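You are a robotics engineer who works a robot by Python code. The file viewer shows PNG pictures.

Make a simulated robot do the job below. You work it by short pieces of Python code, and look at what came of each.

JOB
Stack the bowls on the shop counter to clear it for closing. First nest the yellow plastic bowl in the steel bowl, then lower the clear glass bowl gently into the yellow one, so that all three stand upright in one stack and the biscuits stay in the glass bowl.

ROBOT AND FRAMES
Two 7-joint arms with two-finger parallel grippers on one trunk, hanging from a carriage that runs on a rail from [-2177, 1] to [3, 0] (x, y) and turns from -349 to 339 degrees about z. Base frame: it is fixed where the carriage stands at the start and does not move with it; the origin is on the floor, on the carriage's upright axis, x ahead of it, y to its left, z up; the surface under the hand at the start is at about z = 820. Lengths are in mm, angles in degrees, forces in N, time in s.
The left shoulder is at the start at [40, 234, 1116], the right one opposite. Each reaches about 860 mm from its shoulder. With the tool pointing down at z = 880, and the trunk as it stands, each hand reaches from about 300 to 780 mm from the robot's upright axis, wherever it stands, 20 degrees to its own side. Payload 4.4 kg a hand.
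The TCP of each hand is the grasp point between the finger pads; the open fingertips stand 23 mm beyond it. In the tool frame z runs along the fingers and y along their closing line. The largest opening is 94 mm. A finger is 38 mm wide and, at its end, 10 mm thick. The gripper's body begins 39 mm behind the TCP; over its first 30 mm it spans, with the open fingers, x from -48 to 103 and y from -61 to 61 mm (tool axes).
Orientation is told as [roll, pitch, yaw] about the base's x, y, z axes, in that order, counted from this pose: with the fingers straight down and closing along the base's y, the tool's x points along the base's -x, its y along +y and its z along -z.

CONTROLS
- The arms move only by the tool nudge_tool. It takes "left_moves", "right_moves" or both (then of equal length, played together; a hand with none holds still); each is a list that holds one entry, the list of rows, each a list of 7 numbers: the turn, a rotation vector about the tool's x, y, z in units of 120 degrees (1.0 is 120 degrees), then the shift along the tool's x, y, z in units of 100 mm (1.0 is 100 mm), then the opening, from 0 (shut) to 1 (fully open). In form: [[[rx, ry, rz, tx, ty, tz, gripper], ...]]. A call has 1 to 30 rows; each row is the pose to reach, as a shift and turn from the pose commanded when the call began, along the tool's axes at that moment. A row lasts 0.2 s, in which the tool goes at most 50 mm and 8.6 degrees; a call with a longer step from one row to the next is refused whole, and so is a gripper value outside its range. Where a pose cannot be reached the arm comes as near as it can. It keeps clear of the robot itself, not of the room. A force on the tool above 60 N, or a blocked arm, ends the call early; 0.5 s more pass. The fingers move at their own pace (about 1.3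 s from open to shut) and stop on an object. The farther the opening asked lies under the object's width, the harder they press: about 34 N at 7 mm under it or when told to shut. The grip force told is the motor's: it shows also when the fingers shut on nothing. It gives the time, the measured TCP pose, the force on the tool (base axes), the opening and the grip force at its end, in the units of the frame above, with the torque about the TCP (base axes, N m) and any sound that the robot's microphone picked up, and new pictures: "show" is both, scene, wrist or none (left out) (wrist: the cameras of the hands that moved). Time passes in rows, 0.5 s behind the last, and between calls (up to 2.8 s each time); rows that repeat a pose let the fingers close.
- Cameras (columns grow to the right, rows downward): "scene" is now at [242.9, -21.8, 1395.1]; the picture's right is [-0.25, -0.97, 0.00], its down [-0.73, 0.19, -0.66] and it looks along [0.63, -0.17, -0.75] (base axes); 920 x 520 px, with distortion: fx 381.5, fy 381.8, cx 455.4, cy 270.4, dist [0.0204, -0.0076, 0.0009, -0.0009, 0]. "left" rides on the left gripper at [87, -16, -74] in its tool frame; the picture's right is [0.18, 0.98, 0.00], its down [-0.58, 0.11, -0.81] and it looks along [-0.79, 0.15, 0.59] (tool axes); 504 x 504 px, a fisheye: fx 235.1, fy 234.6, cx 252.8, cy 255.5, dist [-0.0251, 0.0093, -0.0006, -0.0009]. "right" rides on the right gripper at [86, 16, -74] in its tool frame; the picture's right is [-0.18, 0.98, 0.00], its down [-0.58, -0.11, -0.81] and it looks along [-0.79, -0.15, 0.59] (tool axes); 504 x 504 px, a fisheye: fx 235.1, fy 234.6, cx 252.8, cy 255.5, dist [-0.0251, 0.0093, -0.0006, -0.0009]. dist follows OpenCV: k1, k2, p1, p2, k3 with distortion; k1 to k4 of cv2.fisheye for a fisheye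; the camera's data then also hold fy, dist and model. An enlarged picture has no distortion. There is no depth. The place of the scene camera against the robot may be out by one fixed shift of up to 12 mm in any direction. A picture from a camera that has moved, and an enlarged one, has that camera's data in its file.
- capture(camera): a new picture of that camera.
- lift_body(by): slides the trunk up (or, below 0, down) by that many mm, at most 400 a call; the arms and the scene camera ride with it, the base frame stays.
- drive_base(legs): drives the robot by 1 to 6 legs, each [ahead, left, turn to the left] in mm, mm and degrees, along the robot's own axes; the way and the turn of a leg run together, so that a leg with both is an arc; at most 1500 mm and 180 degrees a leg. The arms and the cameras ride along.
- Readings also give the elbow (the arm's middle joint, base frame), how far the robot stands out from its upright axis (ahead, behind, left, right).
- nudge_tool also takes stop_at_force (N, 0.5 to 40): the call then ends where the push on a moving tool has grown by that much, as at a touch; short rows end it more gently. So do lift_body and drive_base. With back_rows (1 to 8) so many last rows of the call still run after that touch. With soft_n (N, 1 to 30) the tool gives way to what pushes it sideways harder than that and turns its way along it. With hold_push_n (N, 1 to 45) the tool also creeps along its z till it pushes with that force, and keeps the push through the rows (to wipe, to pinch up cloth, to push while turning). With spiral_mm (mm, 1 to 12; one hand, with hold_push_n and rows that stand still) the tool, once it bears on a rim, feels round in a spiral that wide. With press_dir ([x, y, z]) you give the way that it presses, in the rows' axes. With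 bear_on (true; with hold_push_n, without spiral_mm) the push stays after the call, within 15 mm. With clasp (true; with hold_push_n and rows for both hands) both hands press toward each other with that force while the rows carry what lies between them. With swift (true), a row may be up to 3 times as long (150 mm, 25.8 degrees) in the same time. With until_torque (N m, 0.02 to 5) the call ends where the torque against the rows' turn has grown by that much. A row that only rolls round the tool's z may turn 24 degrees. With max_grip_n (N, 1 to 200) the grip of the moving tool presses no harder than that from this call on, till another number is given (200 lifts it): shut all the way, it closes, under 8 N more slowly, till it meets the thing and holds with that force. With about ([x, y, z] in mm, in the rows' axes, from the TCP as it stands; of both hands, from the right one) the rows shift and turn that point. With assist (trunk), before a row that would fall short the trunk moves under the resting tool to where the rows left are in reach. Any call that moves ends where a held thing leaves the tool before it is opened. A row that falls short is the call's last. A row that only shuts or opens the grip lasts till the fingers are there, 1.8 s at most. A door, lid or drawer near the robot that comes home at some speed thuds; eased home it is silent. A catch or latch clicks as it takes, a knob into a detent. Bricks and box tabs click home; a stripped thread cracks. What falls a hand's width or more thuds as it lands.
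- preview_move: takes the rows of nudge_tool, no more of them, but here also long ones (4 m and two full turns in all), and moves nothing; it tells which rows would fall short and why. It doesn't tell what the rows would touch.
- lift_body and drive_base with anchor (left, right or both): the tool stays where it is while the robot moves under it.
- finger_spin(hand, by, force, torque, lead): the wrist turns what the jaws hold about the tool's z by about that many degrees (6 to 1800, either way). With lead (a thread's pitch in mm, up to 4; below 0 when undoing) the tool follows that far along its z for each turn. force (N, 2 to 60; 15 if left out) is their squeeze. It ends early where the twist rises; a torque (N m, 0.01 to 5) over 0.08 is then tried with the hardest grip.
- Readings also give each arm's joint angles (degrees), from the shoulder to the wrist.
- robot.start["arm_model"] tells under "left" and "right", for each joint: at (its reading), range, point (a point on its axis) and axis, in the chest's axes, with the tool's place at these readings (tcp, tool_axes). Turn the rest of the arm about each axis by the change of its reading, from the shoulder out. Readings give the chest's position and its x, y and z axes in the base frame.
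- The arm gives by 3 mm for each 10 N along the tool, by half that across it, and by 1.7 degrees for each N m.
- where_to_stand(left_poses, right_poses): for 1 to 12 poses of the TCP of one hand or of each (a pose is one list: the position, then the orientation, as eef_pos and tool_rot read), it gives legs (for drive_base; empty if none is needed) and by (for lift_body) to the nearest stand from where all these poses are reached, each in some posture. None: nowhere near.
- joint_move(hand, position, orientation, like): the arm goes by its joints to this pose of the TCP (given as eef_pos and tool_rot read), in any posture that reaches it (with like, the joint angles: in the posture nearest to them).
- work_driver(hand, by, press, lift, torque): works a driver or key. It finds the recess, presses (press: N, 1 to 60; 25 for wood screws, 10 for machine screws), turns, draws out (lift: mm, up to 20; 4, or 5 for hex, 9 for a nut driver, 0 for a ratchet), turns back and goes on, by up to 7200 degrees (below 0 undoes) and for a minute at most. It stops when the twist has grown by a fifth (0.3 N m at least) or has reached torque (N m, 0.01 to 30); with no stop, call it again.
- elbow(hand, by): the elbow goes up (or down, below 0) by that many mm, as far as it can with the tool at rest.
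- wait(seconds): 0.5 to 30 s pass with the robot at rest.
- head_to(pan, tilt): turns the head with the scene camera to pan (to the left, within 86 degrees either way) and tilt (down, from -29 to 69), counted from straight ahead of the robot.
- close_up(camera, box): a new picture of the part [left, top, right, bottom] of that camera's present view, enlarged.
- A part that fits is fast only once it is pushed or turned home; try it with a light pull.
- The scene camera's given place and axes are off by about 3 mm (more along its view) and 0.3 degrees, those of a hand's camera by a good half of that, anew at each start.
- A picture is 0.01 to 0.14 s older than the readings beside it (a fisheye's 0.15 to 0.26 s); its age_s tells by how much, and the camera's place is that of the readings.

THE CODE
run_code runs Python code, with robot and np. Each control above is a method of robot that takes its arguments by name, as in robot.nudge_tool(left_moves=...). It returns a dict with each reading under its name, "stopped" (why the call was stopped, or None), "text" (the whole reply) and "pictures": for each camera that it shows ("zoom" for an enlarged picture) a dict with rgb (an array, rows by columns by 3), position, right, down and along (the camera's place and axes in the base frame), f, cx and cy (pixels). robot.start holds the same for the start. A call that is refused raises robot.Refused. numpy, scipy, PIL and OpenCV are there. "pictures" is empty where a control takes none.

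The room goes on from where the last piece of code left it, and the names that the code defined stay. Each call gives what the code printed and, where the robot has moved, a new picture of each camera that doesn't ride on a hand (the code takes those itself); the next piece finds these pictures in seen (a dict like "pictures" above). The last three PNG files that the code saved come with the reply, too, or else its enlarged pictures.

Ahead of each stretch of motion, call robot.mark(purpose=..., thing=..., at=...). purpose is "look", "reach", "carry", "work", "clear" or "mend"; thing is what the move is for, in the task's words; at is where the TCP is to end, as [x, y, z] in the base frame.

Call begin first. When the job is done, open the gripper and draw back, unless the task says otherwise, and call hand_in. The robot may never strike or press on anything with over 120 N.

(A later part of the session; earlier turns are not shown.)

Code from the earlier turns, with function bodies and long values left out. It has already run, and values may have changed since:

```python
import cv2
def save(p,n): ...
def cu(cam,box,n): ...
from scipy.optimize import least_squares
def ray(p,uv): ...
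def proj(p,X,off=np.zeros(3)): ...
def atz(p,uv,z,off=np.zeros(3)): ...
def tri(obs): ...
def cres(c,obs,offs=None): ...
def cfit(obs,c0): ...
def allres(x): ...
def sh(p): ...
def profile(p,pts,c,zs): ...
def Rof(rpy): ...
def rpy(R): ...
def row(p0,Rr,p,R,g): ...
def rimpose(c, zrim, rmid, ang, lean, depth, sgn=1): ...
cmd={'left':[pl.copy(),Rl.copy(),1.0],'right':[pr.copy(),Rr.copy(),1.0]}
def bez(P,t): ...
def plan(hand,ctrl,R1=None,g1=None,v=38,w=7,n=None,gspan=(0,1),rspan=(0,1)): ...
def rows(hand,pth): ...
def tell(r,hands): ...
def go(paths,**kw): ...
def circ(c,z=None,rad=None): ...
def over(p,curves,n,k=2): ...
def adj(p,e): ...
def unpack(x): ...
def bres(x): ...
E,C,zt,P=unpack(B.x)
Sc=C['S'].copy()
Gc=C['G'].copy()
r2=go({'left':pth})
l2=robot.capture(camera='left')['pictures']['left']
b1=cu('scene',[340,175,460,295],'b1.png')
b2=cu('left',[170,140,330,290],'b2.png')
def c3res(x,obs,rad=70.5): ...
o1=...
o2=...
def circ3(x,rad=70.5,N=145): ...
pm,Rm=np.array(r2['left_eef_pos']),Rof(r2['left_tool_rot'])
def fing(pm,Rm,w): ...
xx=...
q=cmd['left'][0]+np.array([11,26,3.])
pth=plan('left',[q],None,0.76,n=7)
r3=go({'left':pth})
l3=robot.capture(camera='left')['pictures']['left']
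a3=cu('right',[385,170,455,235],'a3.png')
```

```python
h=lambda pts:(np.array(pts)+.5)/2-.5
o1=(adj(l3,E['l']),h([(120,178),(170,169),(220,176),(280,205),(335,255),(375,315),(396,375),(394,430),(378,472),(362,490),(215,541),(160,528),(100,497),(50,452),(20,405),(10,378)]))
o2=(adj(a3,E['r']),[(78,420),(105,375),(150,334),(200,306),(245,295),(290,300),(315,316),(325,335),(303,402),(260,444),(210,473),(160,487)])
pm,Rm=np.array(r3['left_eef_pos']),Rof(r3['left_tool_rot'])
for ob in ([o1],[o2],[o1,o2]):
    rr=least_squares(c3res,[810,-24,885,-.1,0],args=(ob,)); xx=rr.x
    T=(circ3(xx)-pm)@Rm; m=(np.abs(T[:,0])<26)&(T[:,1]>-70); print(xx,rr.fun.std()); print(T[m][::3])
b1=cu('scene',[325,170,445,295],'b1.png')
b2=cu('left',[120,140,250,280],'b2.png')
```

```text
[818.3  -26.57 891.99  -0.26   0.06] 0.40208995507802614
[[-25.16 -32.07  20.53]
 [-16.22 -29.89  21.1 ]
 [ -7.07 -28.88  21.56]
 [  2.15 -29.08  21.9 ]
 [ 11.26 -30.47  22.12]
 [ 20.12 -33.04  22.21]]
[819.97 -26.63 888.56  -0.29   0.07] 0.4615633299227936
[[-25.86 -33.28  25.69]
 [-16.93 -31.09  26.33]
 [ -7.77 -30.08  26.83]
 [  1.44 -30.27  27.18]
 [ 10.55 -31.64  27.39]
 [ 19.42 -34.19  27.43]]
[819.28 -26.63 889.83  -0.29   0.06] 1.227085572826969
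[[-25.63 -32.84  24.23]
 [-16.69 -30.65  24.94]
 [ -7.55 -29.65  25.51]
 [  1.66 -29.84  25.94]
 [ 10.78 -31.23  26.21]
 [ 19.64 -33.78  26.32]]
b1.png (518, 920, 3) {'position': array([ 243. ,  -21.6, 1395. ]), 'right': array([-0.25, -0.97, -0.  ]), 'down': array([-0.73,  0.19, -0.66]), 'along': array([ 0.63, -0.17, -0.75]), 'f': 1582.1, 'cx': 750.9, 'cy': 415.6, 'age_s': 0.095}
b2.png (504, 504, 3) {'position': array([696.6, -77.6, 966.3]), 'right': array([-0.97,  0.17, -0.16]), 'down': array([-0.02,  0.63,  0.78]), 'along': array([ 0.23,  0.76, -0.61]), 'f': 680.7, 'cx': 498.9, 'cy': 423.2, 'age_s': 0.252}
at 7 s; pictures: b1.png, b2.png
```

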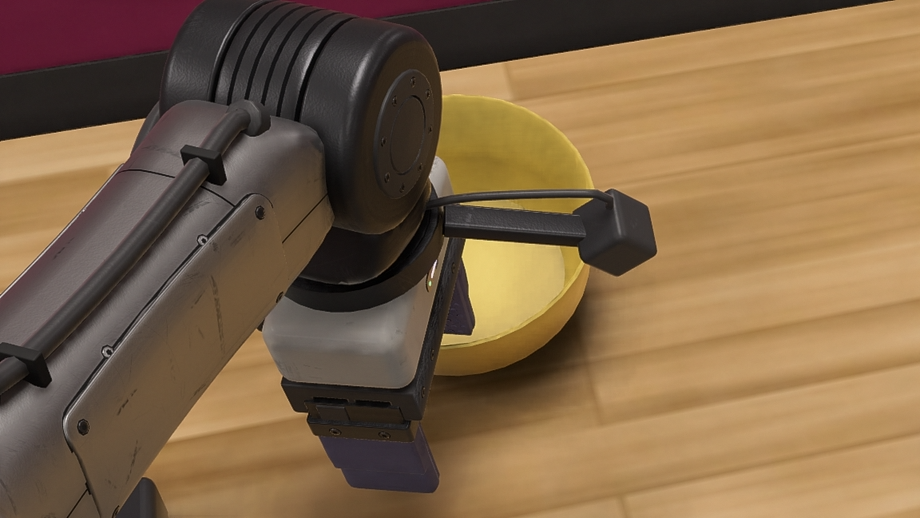

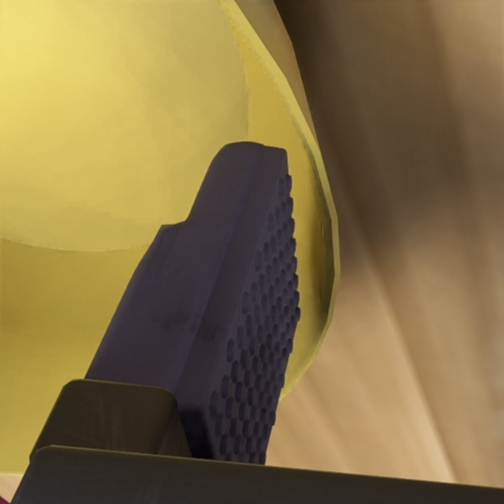

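```python
q=cmd['left'][0]+np.array([0,0,28.])
pth=plan('left',[q],None,0.5,n=7)
robot.mark(purpose='mend',thing='yellow plastic bowl',at=[float(a) for a in q])
r4=go({'left':pth})
l4=robot.capture(camera='left')['pictures']['left']
over(adj(l4,E['l']),[circ([822,-27,879,70.5]),circ(Sc)],'a.png')
a3=cu('right',[385,170,455,235],'a3.png')
```

```text
aim left [722.95   5.22 917.89] [-9.5  0.  70. ]
t 9.5 stopped None chest [0.9, -0.0, 1117.1]
left {'eef_pos': [722.2, 4.6, 917.6], 'tool_rot': [-9.4, -0.2, 70.0], 'ft_force': [0.5, 0.3, -0.8], 'moment': [-0.02, 0.0, 0.02], 'grip_width': 46.1, 'grasp_force': 0.1, 'joint angles': [85.3, -5.9, -83.7, 27.4, 79.4, -79.7, 103.3], 'elbow': [409.8, 163.4, 1089.1]}
[("left joints allow a turn about the tool's z of", [270.0, -70.0])]
a3.png (504, 504, 3) {'position': array([ 378.7, -395.2, 1238.2]), 'right': array([ 0.18,  0.98, -0.  ]), 'down': array([ 0.58, -0.11,  0.81]), 'along': array([ 0.79, -0.15, -0.59]), 'f': 777.3, 'cx': -495.8, 'cy': 502.3, 'age_s': 0.177}
at 10 s; pictures: scene, a.png, a3.png
```

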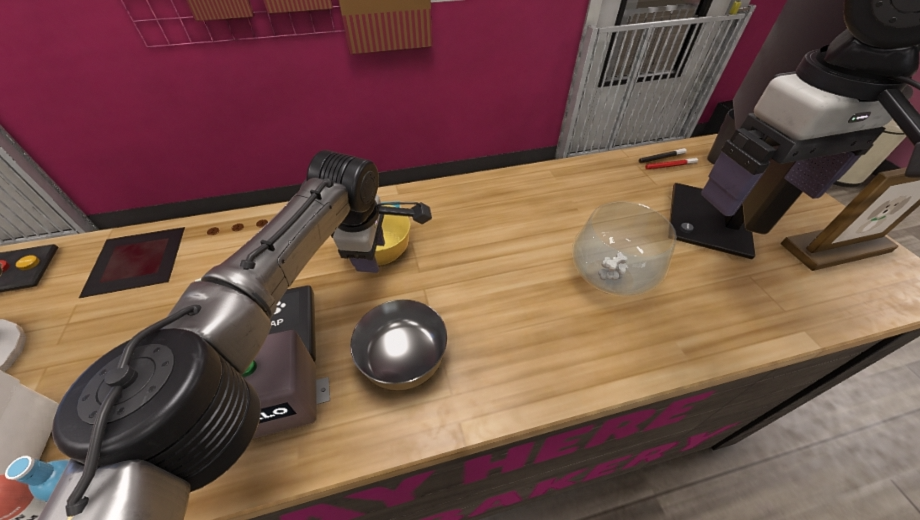

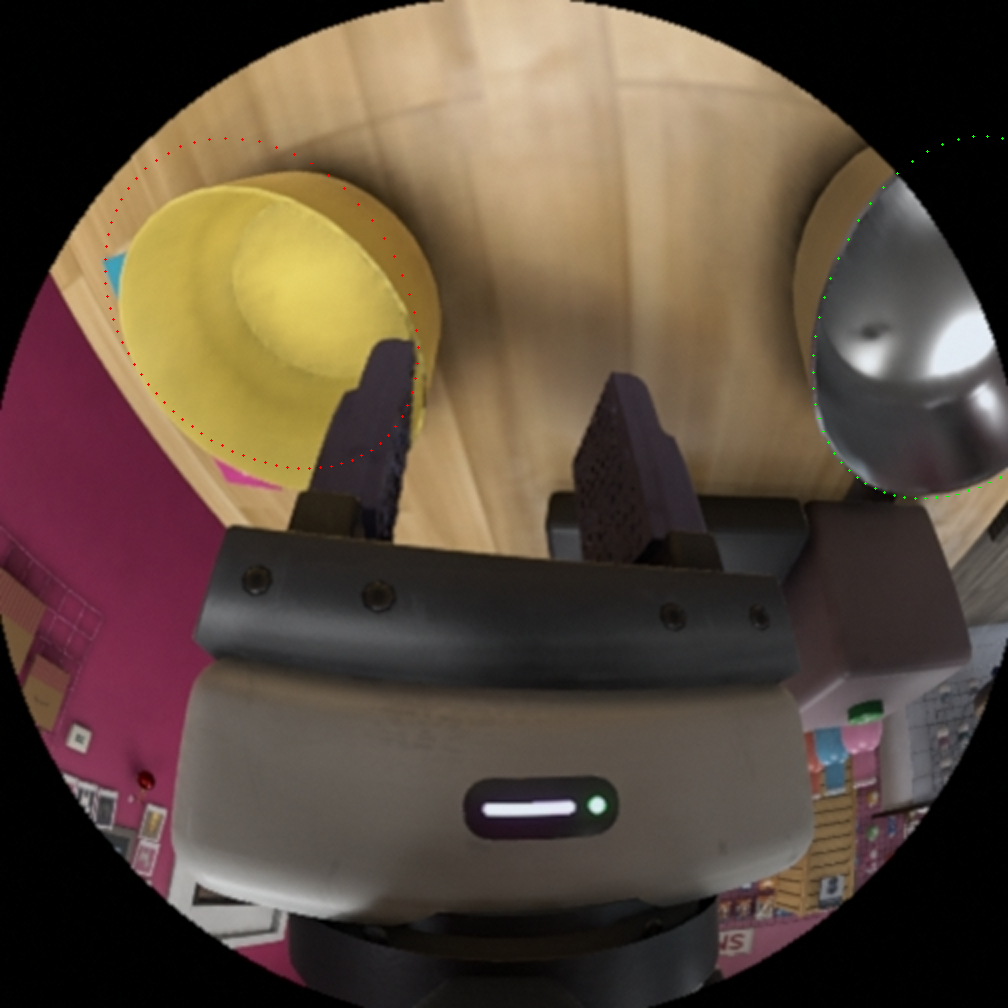

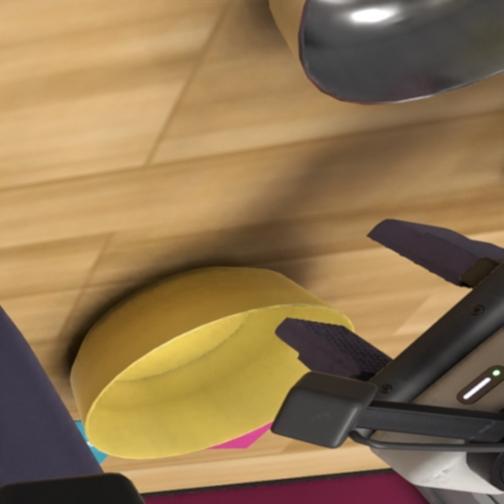

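```python
o1=(adj(l4,E['l']),h([(118,298),(126,252),(150,214),(190,191),(235,184),(285,195),(335,226),(380,272),(410,322),(426,385),(422,425),(408,453),(305,490),(260,483),(215,461),(170,422),(135,370)]))
o2=(adj(a3,E['r']),[(84,428),(100,393),(140,357),(190,327),(245,309),(295,304),(335,311),(353,327),(270,423),(215,446),(160,458),(115,456),(92,445)])
for ob in ([o1],[o2],[o1,o2]):
    rr=least_squares(c3res,[810,-24,885,-.1,0],args=(ob,)); print(rr.x,rr.fun.std())
    rr=least_squares(lambda c:cres(np.r_[c,879.4,70.5],ob),[810,-20]); print(rr.x,rr.fun.std())
def ymask(p):
    hsv=cv2.cvtColor(p['rgb'],cv2.COLOR_RGB2HSV); m=((hsv[...,0]>=22)&(hsv[...,0]<=34)&(hsv[...,1]>120)&(hsv[...,2]>90)).astype(np.uint8)
    m=cv2.morphologyEx(m,cv2.MORPH_OPEN,np.ones((5,5),np.uint8)); v,u=np.nonzero(m); return u.mean().round(1),v.mean().round(1),len(u)
print(ymask(l4),ymask(robot.capture(camera='left')['pictures']['left']))
print(ymask(a3),ymask(robot.close_up(camera='right',box=[385,170,455,235])['pictures']['zoom']))
Y2c=np.r_[rr.x,879.4,70.5]
pY,RY=rimpose(Y2c,879,69.5,162,9.5,15);print(pY)
print(robot.preview_move(left_moves=rows('left',plan('left',[pY+[0,0,30],pY],RY,.45,v=16)))['text'])
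print(robot.where_to_stand(left_poses=[list(map(float,np.r_[pY,rpy(RY)]))])['text'])
```

```text
[824.11 -11.19 879.37  -0.01  -0.01] 0.6584214959728872
[824.38 -10.96] 0.8011964494212638
[828.3   -7.79 874.51  -0.02  -0.01] 0.624329641763885
[822.41 -12.83] 1.0129012514722004
[824.43 -11.11 878.34  -0.01  -0.01] 1.0162823060830615
[823.52 -11.64] 1.3422617186331596
(np.float64(127.4), np.float64(161.4), 14898) (np.float64(127.2), np.float64(161.3), 14840)
(np.float64(202.5), np.float64(385.2), 22179) (np.float64(202.3), np.float64(385.2), 22157)
[756.17  10.24 886.89]
left hand would fall short: row 2, 3, 4, 5 (row 2: the arm is stretched; short by 11.0 mm and 0.0 degrees; no clear posture reaches the last pose from here; with assist the robot looks for a place from which the rows are in reach)
legs: [[0.0, 0.0, -60.0]]
by: 0.0
at 10 s; pictures: scene, 077_zoom.png
```

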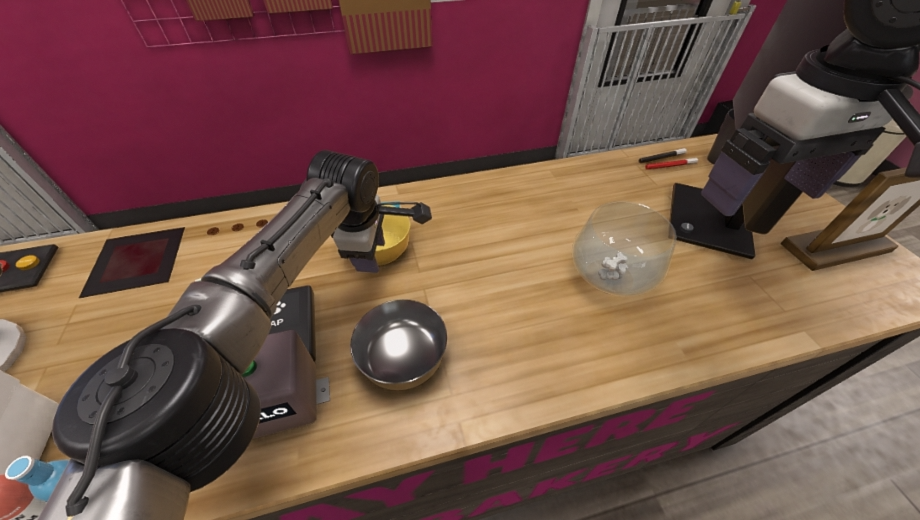

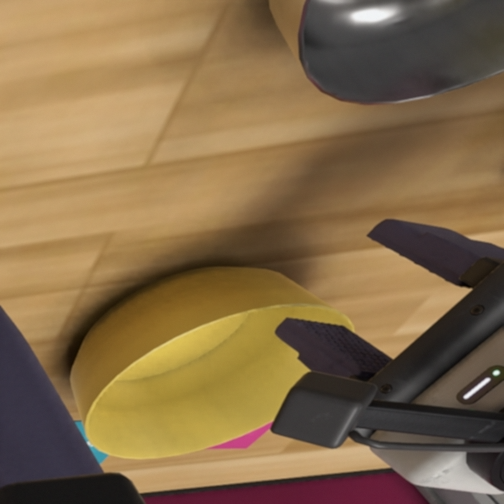

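```python
Y2c[:2]=[824,-11]
pY,RY=rimpose(Y2c,879,69.5,162,9.5,15)
robot.mark(purpose='reach',thing='yellow plastic bowl',at=[float(a) for a in pY])
r5=robot.drive_base(legs=[[0,0,-12]],anchor='left'); tell(r5,['left','right']); print(r5['robot x, y, heading'])
def sync(r,hs=('left','right')):
    for hh in hs: cmd[hh][0]=np.array(r[hh+'_eef_pos']); cmd[hh][1]=Rof(r[hh+'_tool_rot'])
sync(r5)
l5=robot.capture(camera='left')['pictures']['left']
over(adj(l5,E['l']),[circ(Y2c),circ(Sc)],'a.png')
pth=plan('left',[pY-RY[:,2]*34,pY-RY[:,2]*34,pY],RY,0.4,v=14)
print(len(pth),robot.preview_move(left_moves=rows('left',pth))['text'])
```

```text
t 12.0 stopped None chest [-0.5, 0.2, 1116.6]
left {'eef_pos': [722.2, 4.4, 917.6], 'tool_rot': [-9.4, -0.2, 69.6], 'ft_force': [-0.5, 1.5, -0.5], 'moment': [0.0, 0.0, -0.02], 'grip_width': 46.1, 'grasp_force': 0.1, 'joint angles': [84.7, 19.6, -86.0, 56.9, 79.8, -81.0, 119.4], 'elbow': [461.4, 239.5, 1085.1]}
right {'eef_pos': [370.6, -498.8, 1165.2], 'tool_rot': [0.0, 0.0, -12.1], 'ft_force': [0.4, 0.5, 0.8], 'moment': [-0.01, 0.0, 0.03], 'grip_width': 93.7, 'grasp_force': 0.0, 'joint angles': [109.2, 65.0, -80.7, 98.3, 102.8, -115.1, 36.7], 'elbow': [94.1, -593.9, 1183.3]}
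[]
[1.5, -2.0, -11.7]
6 every row is in reach
at 12 s; pictures: scene, a.png
```

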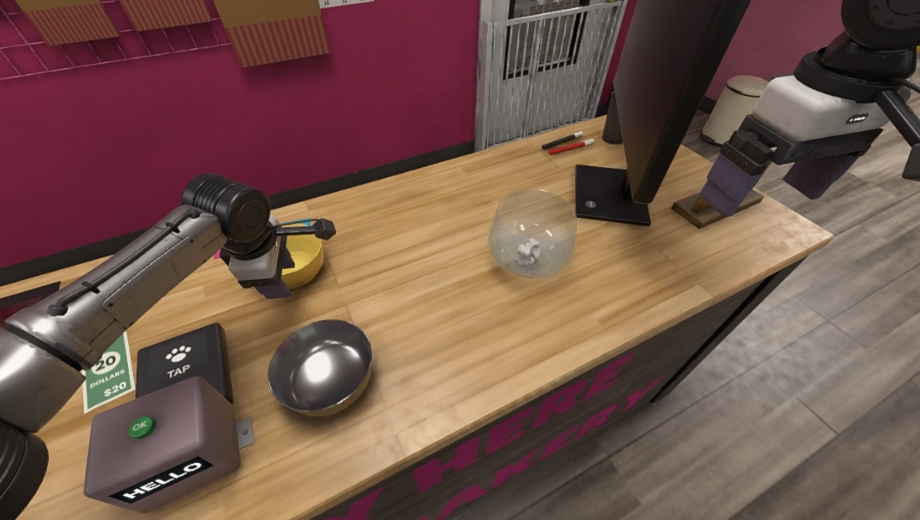

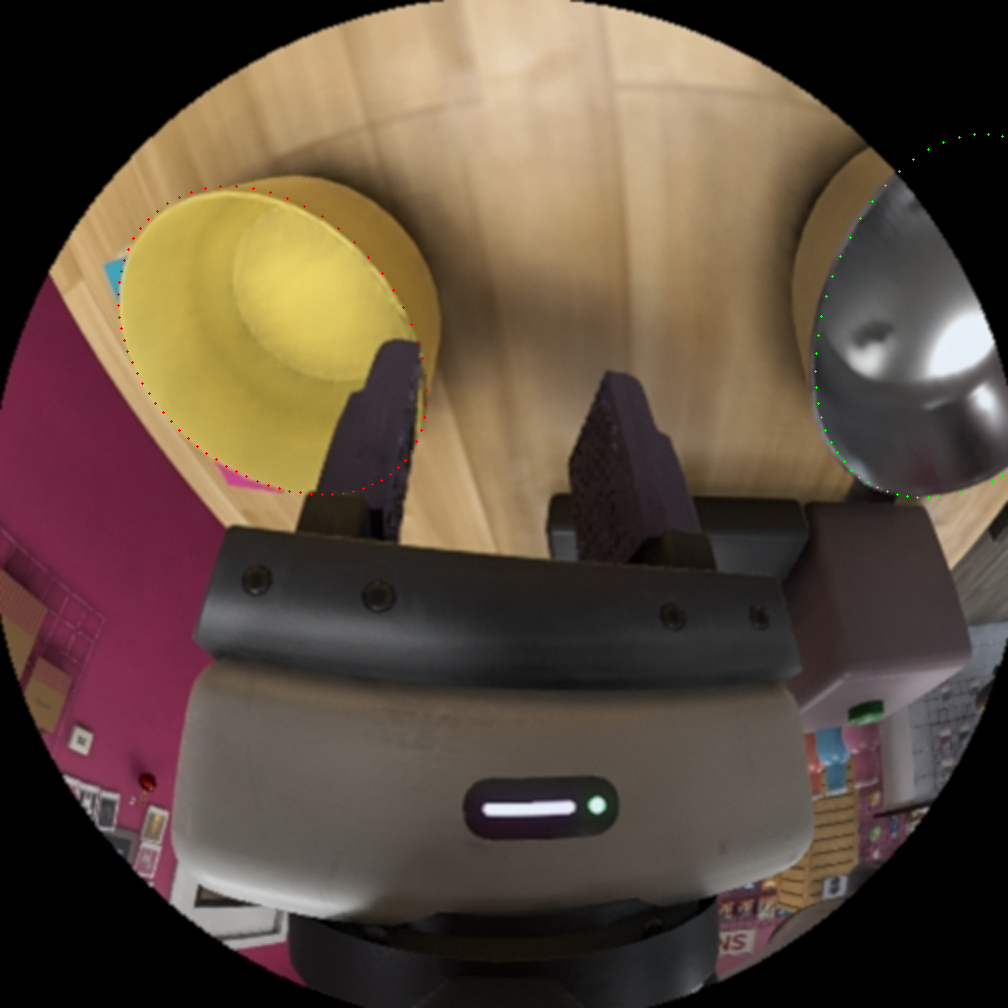

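```python
pth=plan('left',[pY-RY[:,2]*34,pY-RY[:,2]*34,pY],RY,0.42,n=8)
robot.mark(purpose='reach',thing='yellow plastic bowl',at=[float(a) for a in pY])
r6=go({'left':pth})
l6=robot.capture(camera='left')['pictures']['left']
over(adj(l6,E['l']),[circ(Y2c),circ(Sc)],'a.png')
```

```text
aim left [756.65  10.88 886.89] [-9.5  0.  72. ]
t 14.3 stopped None chest [-0.6, -0.0, 1116.6]
left {'eef_pos': [757.6, 10.8, 888.2], 'tool_rot': [-9.7, 0.2, 72.4], 'ft_force': [0.0, -0.5, -0.8], 'moment': [0.03, 0.04, -0.02], 'grip_width': 38.8, 'grasp_force': 0.0, 'joint angles': [82.4, 13.3, -84.8, 40.3, 79.2, -77.7, 111.7], 'elbow': [457.5, 196.5, 1068.9]}
[("left joints allow a turn about the tool's z of", [280.0, -60.0])]
at 14 s; pictures: scene, a.png
```

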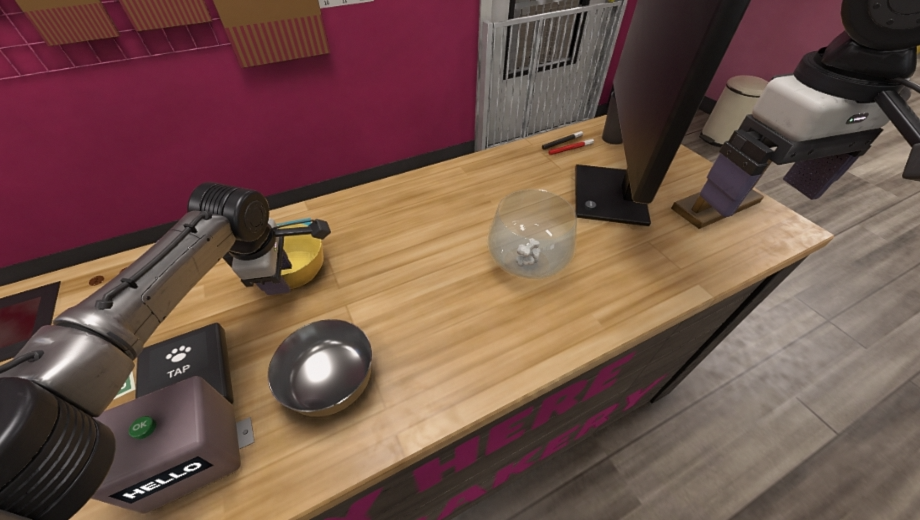

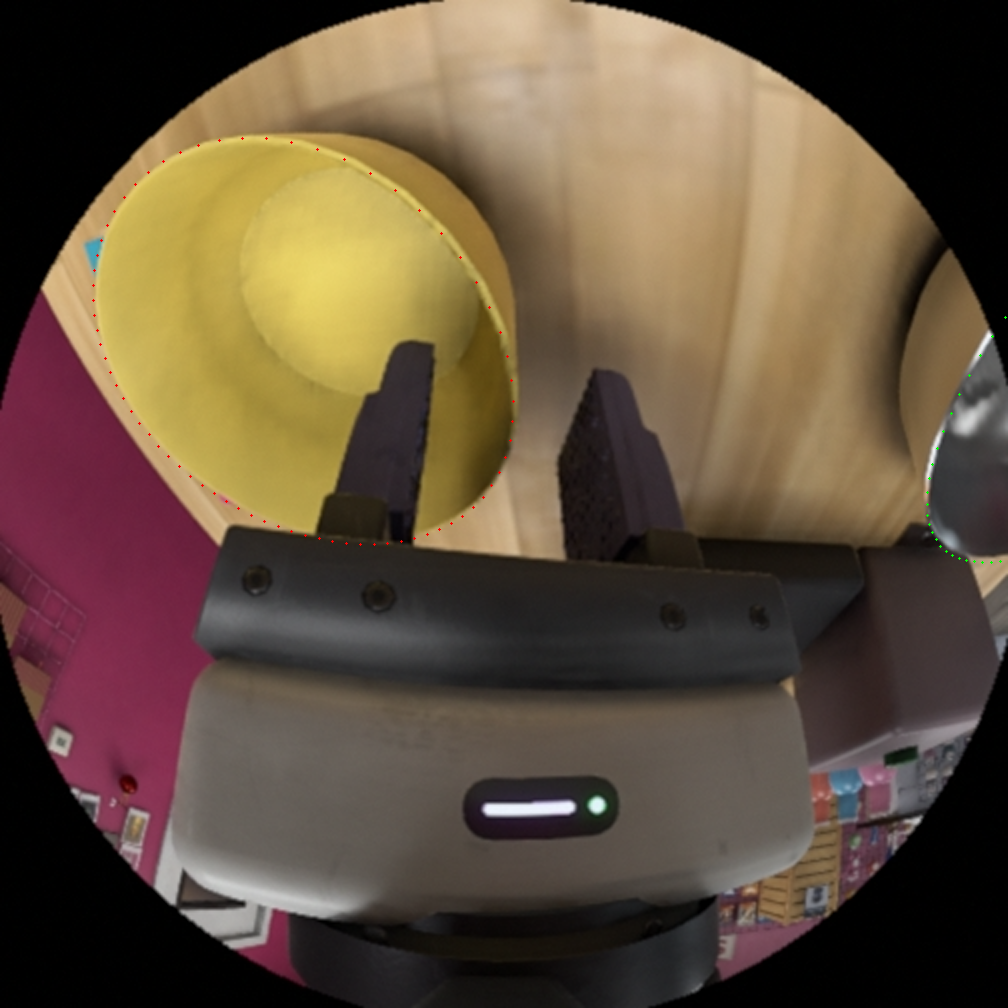

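```python
robot.mark(purpose='reach',thing='yellow plastic bowl',at=[float(a) for a in pY])
r7=go({'left':[(cmd['left'][0],cmd['left'][1],0.0)]})
l7=robot.capture(camera='left')['pictures']['left']
over(adj(l7,E['l']),[circ(Y2c),circ(Sc)],'a.png')
if r7['left_grip_width']<10 and r7['left_grasp_force']>10:
    q=pY+np.array([-60,-3,85.])
    robot.mark(purpose='carry',thing='yellow plastic bowl',at=[493,4,900])
    r8=go({'left':plan('left',[pY+[0,0,70],q],v=22)})
    l8=robot.capture(camera='left')['pictures']['left']
    d=np.array(r8['left_eef_pos'])-r7['left_eef_pos']
    over(adj(l8,E['l']),[circ(Y2c)+d,circ(Sc)],'b.png')
```

```text
aim left [756.65  10.88 886.89] [-9.5  0.  72. ]
t 15.1 stopped None chest [-0.5, -0.0, 1116.6]
left {'eef_pos': [757.7, 10.6, 888.3], 'tool_rot': [-9.7, 0.2, 72.4], 'ft_force': [0.4, -0.2, 0.2], 'mean force': [0.0, -0.07, 0.05], 'moment': [0.03, -0.01, -0.01], 'grip_width': 6.4, 'grasp_force': 34.2, 'joint angles': [82.4, 13.3, -84.8, 40.2, 79.2, -77.7, 111.7], 'elbow': [462.4, 195.9, 1070.6]}
[("left joints allow a turn about the tool's z of", [280.0, -60.0])]
aim left [696.65   7.88 971.89] [-9.5  0.  72. ]
t 17.0 stopped None chest [-0.7, -0.0, 1116.7]
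left {'eef_pos': [698.9, 7.1, 972.4], 'tool_rot': [-9.4, 0.1, 72.4], 'ft_force': [-0.2, 1.3, -0.2], 'moment': [0.01, 0.06, -0.01], 'grip_width': 6.0, 'grasp_force': 34.0, 'joint angles': [88.6, 23.6, -84.4, 66.8, 81.2, -86.5, 127.5], 'elbow': [458.9, 266.0, 1109.5]}
[("left joints allow a turn about the tool's z of", [300.0, -40.0])]
at 17 s; pictures: scene, a.png, b.png
```

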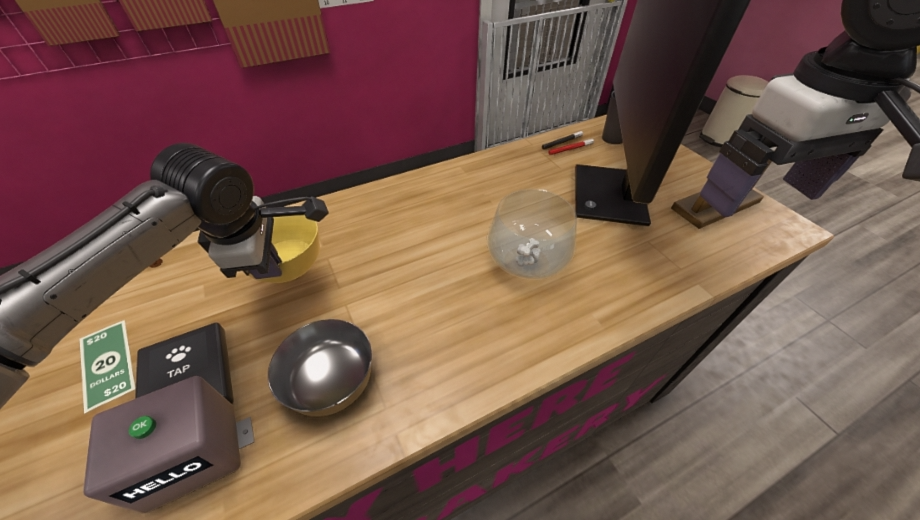

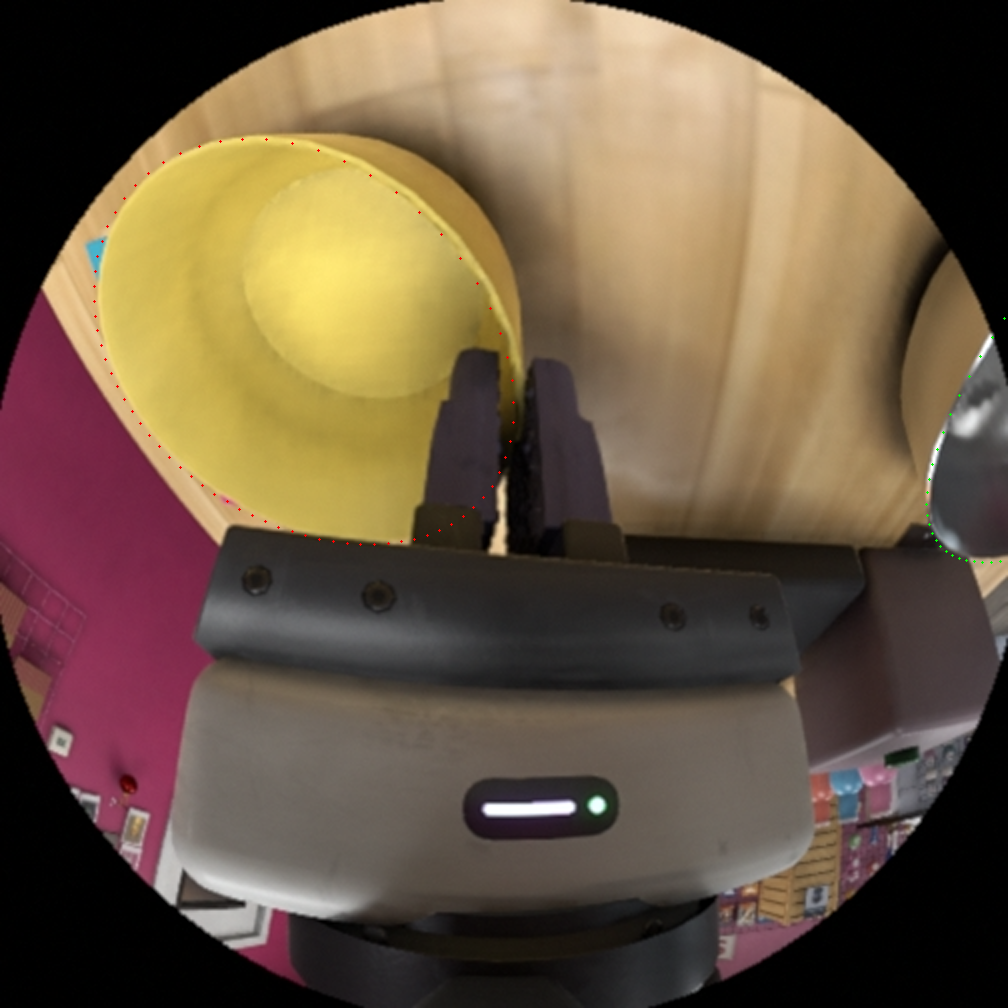

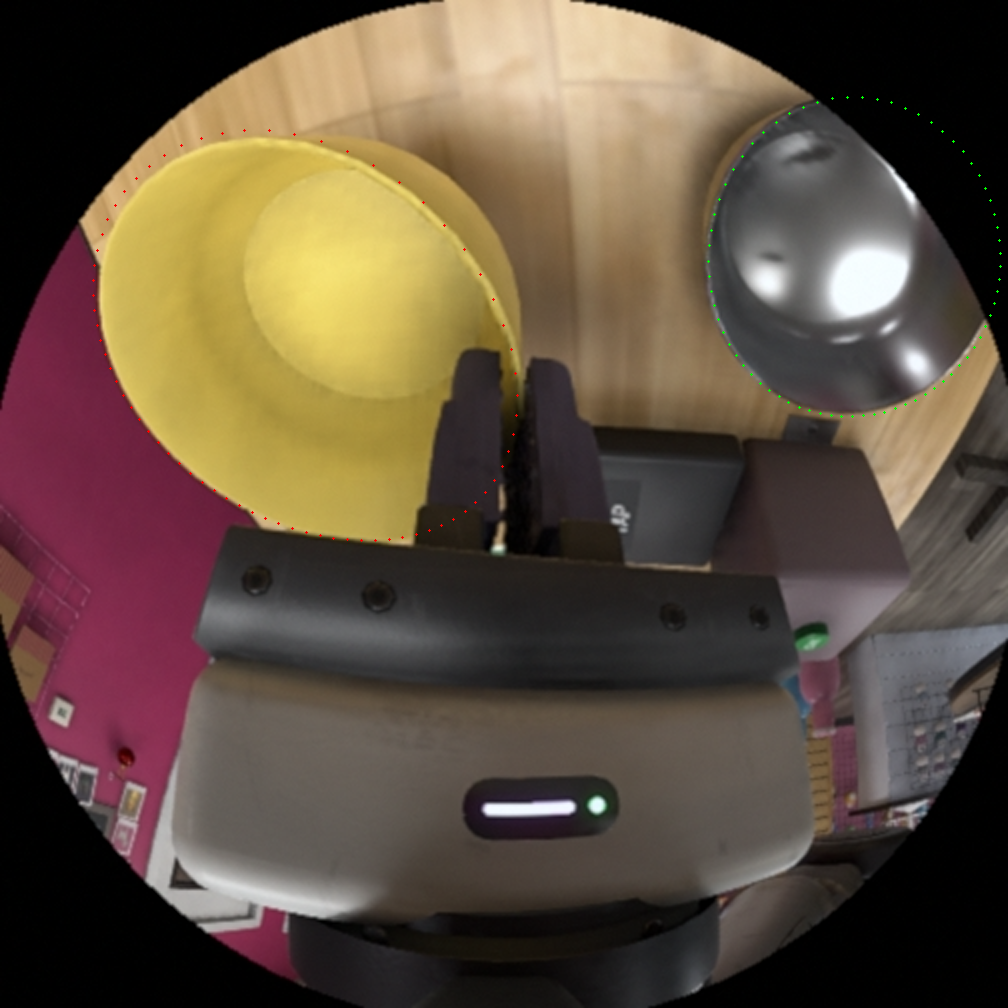

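```python
p7,R7=np.array(r7['left_eef_pos']),Rof(r7['left_tool_rot'])
oh=(adj(l7,E['l']),h([(99,295),(108,235),(140,183),(195,148),(260,134),(330,149),(400,186),(460,240),(500,300),(521,360),(250,514),(190,473),(140,415),(110,355)]))
rr=least_squares(c3res,[824,-11,879,0,0],args=([oh],)); print(rr.x,rr.fun.std())
rr=least_squares(lambda c:cres(np.r_[c,879.4,70.5],[oh]),[810,-20]); print(rr.x,rr.fun.std())
cT=R7.T@(np.r_[rr.x,879.4]-p7); nT=R7.T@[0,0,1]; print(cT,nT)
RS=Rof([-9.7,0.1,55])
def heldpose(c,z,R): return np.r_[c[:2],z]-R@cT
hov=heldpose(Sc,946,RS)
pth=plan('left',[hov+[30,0,25],hov],RS,v=32)
print(len(pth),robot.preview_move(left_moves=rows('left',pth+[(hov-[0,0,30],RS,0),(hov-[0,0,58],RS,0)]))['text'])
robot.mark(purpose='carry',thing='yellow plastic bowl',at=[float(a) for a in heldpose(Sc,890,RS)])
r9=go({'left':pth})
def held(r,hand='left',rad=70.5):
    p,R=np.array(r[hand+'_eef_pos']),Rof(r[hand+'_tool_rot']); n=R@nT; return circ3(np.r_[p+R@cT,n[:2]/n[2]],rad,73)
l9=robot.capture(camera='left')['pictures']['left']
over(adj(l9,E['l']),[held(r9),circ(Sc)],'a.png')
b1=robot.close_up(camera='scene',box=[230,290,400,440])['pictures']['zoom']
over(adj(b1,E['s']),[held(r9),circ(Sc)],'b.png',1)
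```

```text
[820.23 -10.65 880.89   0.02  -0.01] 0.2391891188270711
[820.91 -10.24] 0.5315747961914232
[  0.72 -64.1   19.99] [ 0.   -0.17 -0.99]
9 every row is in reach
aim left [506.2   21.05 954.9 ] [-9.7  0.1 55. ]
t 19.3 stopped None chest [-1.3, 0.3, 1114.5]
left {'eef_pos': [506.4, 20.1, 955.6], 'tool_rot': [-9.7, 0.1, 55.0], 'ft_force': [0.3, -0.3, -0.9], 'moment': [0.06, 0.03, 0.0], 'grip_width': 6.0, 'grasp_force': 33.9, 'joint angles': [86.1, 38.4, -85.2, 113.6, 80.5, -87.4, 142.1], 'elbow': [436.9, 359.2, 1099.0]}
[("left joints allow a turn about the tool's z of", [310.0, -30.0])]
at 19 s; pictures: scene, a.png, b.png
```

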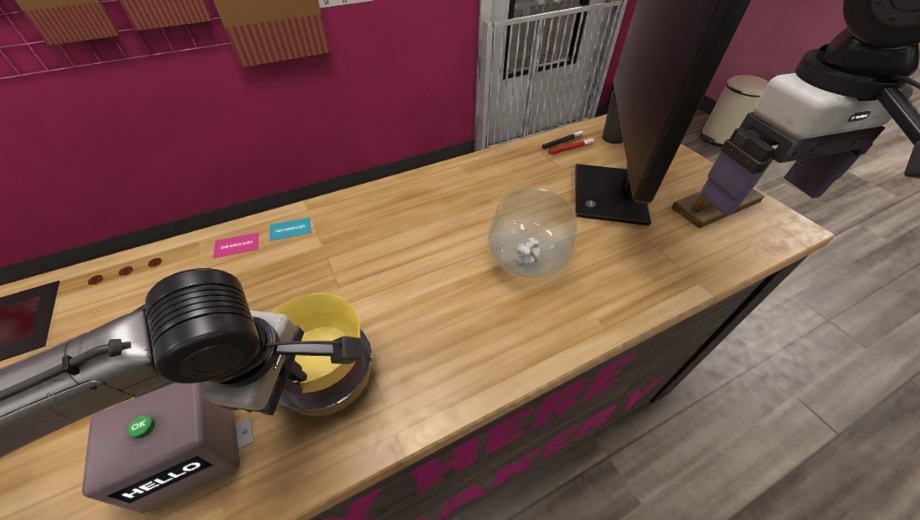

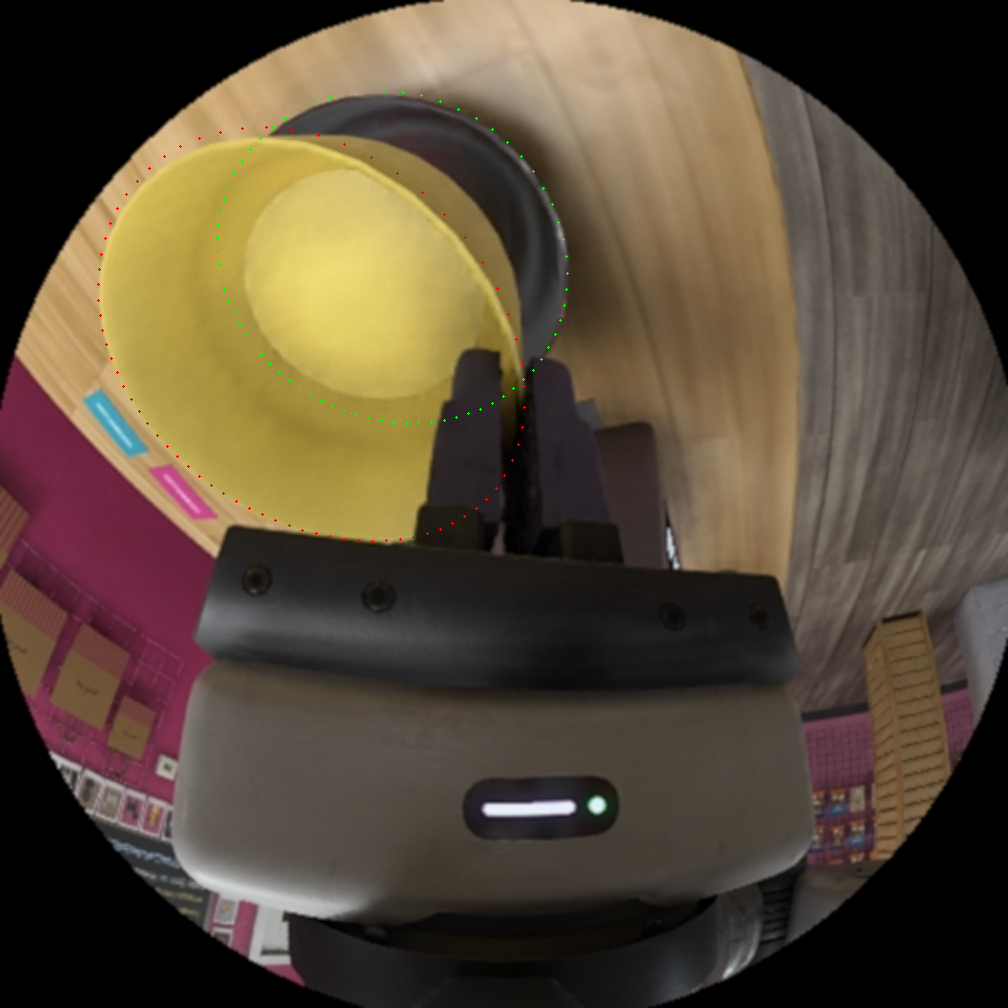

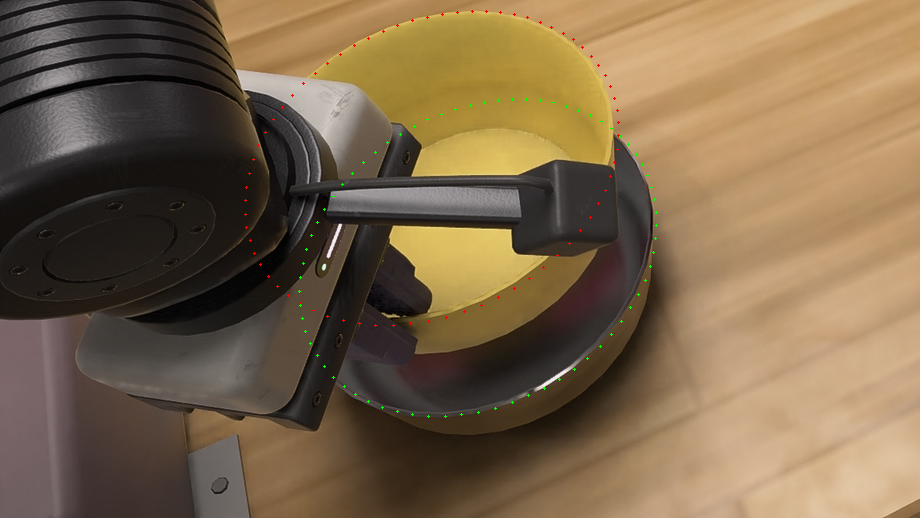

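```python
q=hov.copy(); q[2]=899.8; q[:2]+=[-0.8,0.3]
robot.mark(purpose='carry',thing='yellow plastic bowl',at=[float(a) for a in q])
r10=go({'left':plan('left',[q],n=10)},stop_at_force=4)
l10=robot.capture(camera='left')['pictures']['left']
over(adj(l10,E['l']),[held(r10),circ(Sc)],'a.png')
b1=robot.close_up(camera='scene',box=[240,305,390,430])['pictures']['zoom']
over(adj(b1,E['s']),[held(r10),circ(Sc)],'b.png',1)
```

```text
aim left [505.4   21.35 899.8 ] [-9.7  0.1 55. ]
t 22.2 stopped None chest [-1.4, 0.3, 1114.5]
left {'eef_pos': [506.1, 19.9, 900.6], 'tool_rot': [-9.8, 0.0, 55.1], 'ft_force': [-0.8, -0.3, -0.7], 'moment': [0.07, 0.06, 0.0], 'grip_width': 6.0, 'grasp_force': 34.1, 'joint angles': [80.7, 38.4, -87.7, 113.1, 74.3, -83.6, 142.2], 'elbow': [434.5, 358.1, 1066.5]}
[("left joints allow a turn about the tool's z of", [310.0, -30.0])]
at 22 s; pictures: scene, a.png, b.png
```

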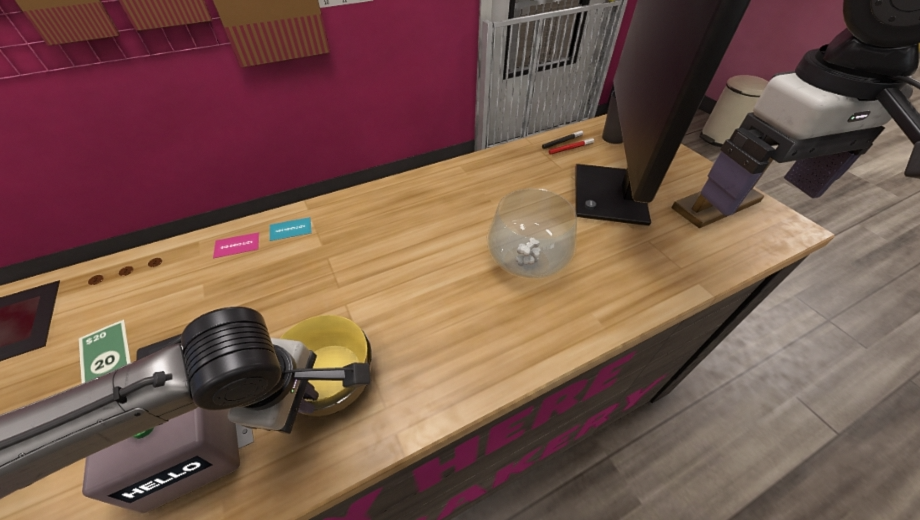

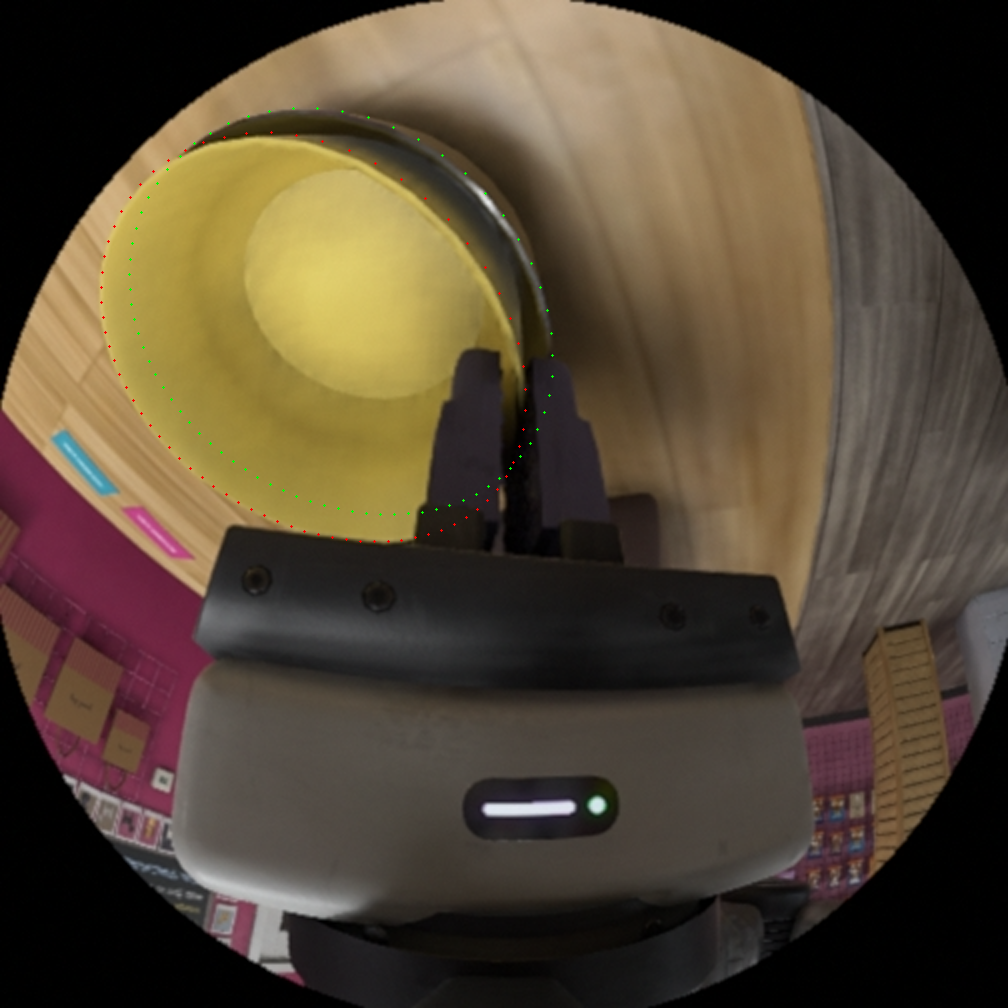

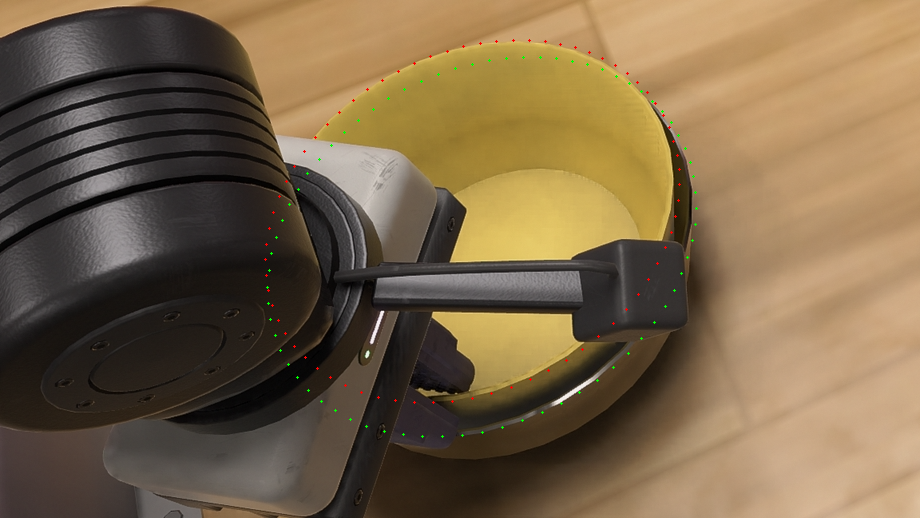

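```python
robot.mark(purpose='clear',thing='yellow plastic bowl',at=[430,230,1070])
r11=go({'left':[(cmd['left'][0],cmd['left'][1],0.27)]})
l11=robot.capture(camera='left')['pictures']['left']
over(adj(l11,E['l']),[circ([Sc[0],Sc[1],883,70.5]),circ(Sc)],'a.png')
b1=robot.close_up(camera='scene',box=[475,180,595,290])['pictures']['zoom']
over(adj(b1,E['s']),[circ(Gc),circ(Gc,880,84)],'b.png',1)
pG,RG=rimpose(Gc,952,66.5,90,-13,35,1); preG=pG-RG[:,2]*62; print(pG,rpy(RG),preG)
park=np.array([430,230,1070.])
pL=plan('left',[cmd['left'][0]+[-8,6,90],cmd['left'][0]+[-15,20,170],park],Rof([0,0,0]),n=14,rspan=(.15,1))
pR=plan('right',[[590,-395,1140],preG],RG,0.45,n=14)
print(robot.preview_move(left_moves=rows('left',pL),right_moves=rows('right',pR))['text'])
print(robot.preview_move(right_moves=rows('right',pR+[(pG,RG,.45),(pG+[0,0,100],RG,.45)]))['text'])
```

```text
aim left [505.4   21.35 899.8 ] [-9.7  0.1 55. ]
t 22.9 stopped None chest [-1.3, 0.2, 1114.5]
left {'eef_pos': [506.3, 19.8, 900.5], 'tool_rot': [-9.7, 0.0, 55.0], 'ft_force': [-0.8, -0.3, 0.1], 'mean force': [0.17, -0.23, -0.37], 'moment': [0.01, 0.0, 0.01], 'grip_width': 25.0, 'grasp_force': 0.1, 'joint angles': [80.7, 38.4, -87.7, 113.1, 74.3, -83.6, 142.1], 'elbow': [434.5, 358.1, 1066.5]}
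[("left joints allow a turn about the tool's z of", [310.0, -30.0])]
[ 624.81 -369.16  940.31] [13.  0. -0.] [ 624.81 -383.1  1000.72]
every row is in reach
every row is in reach
at 23 s; pictures: scene, a.png, b.png
```

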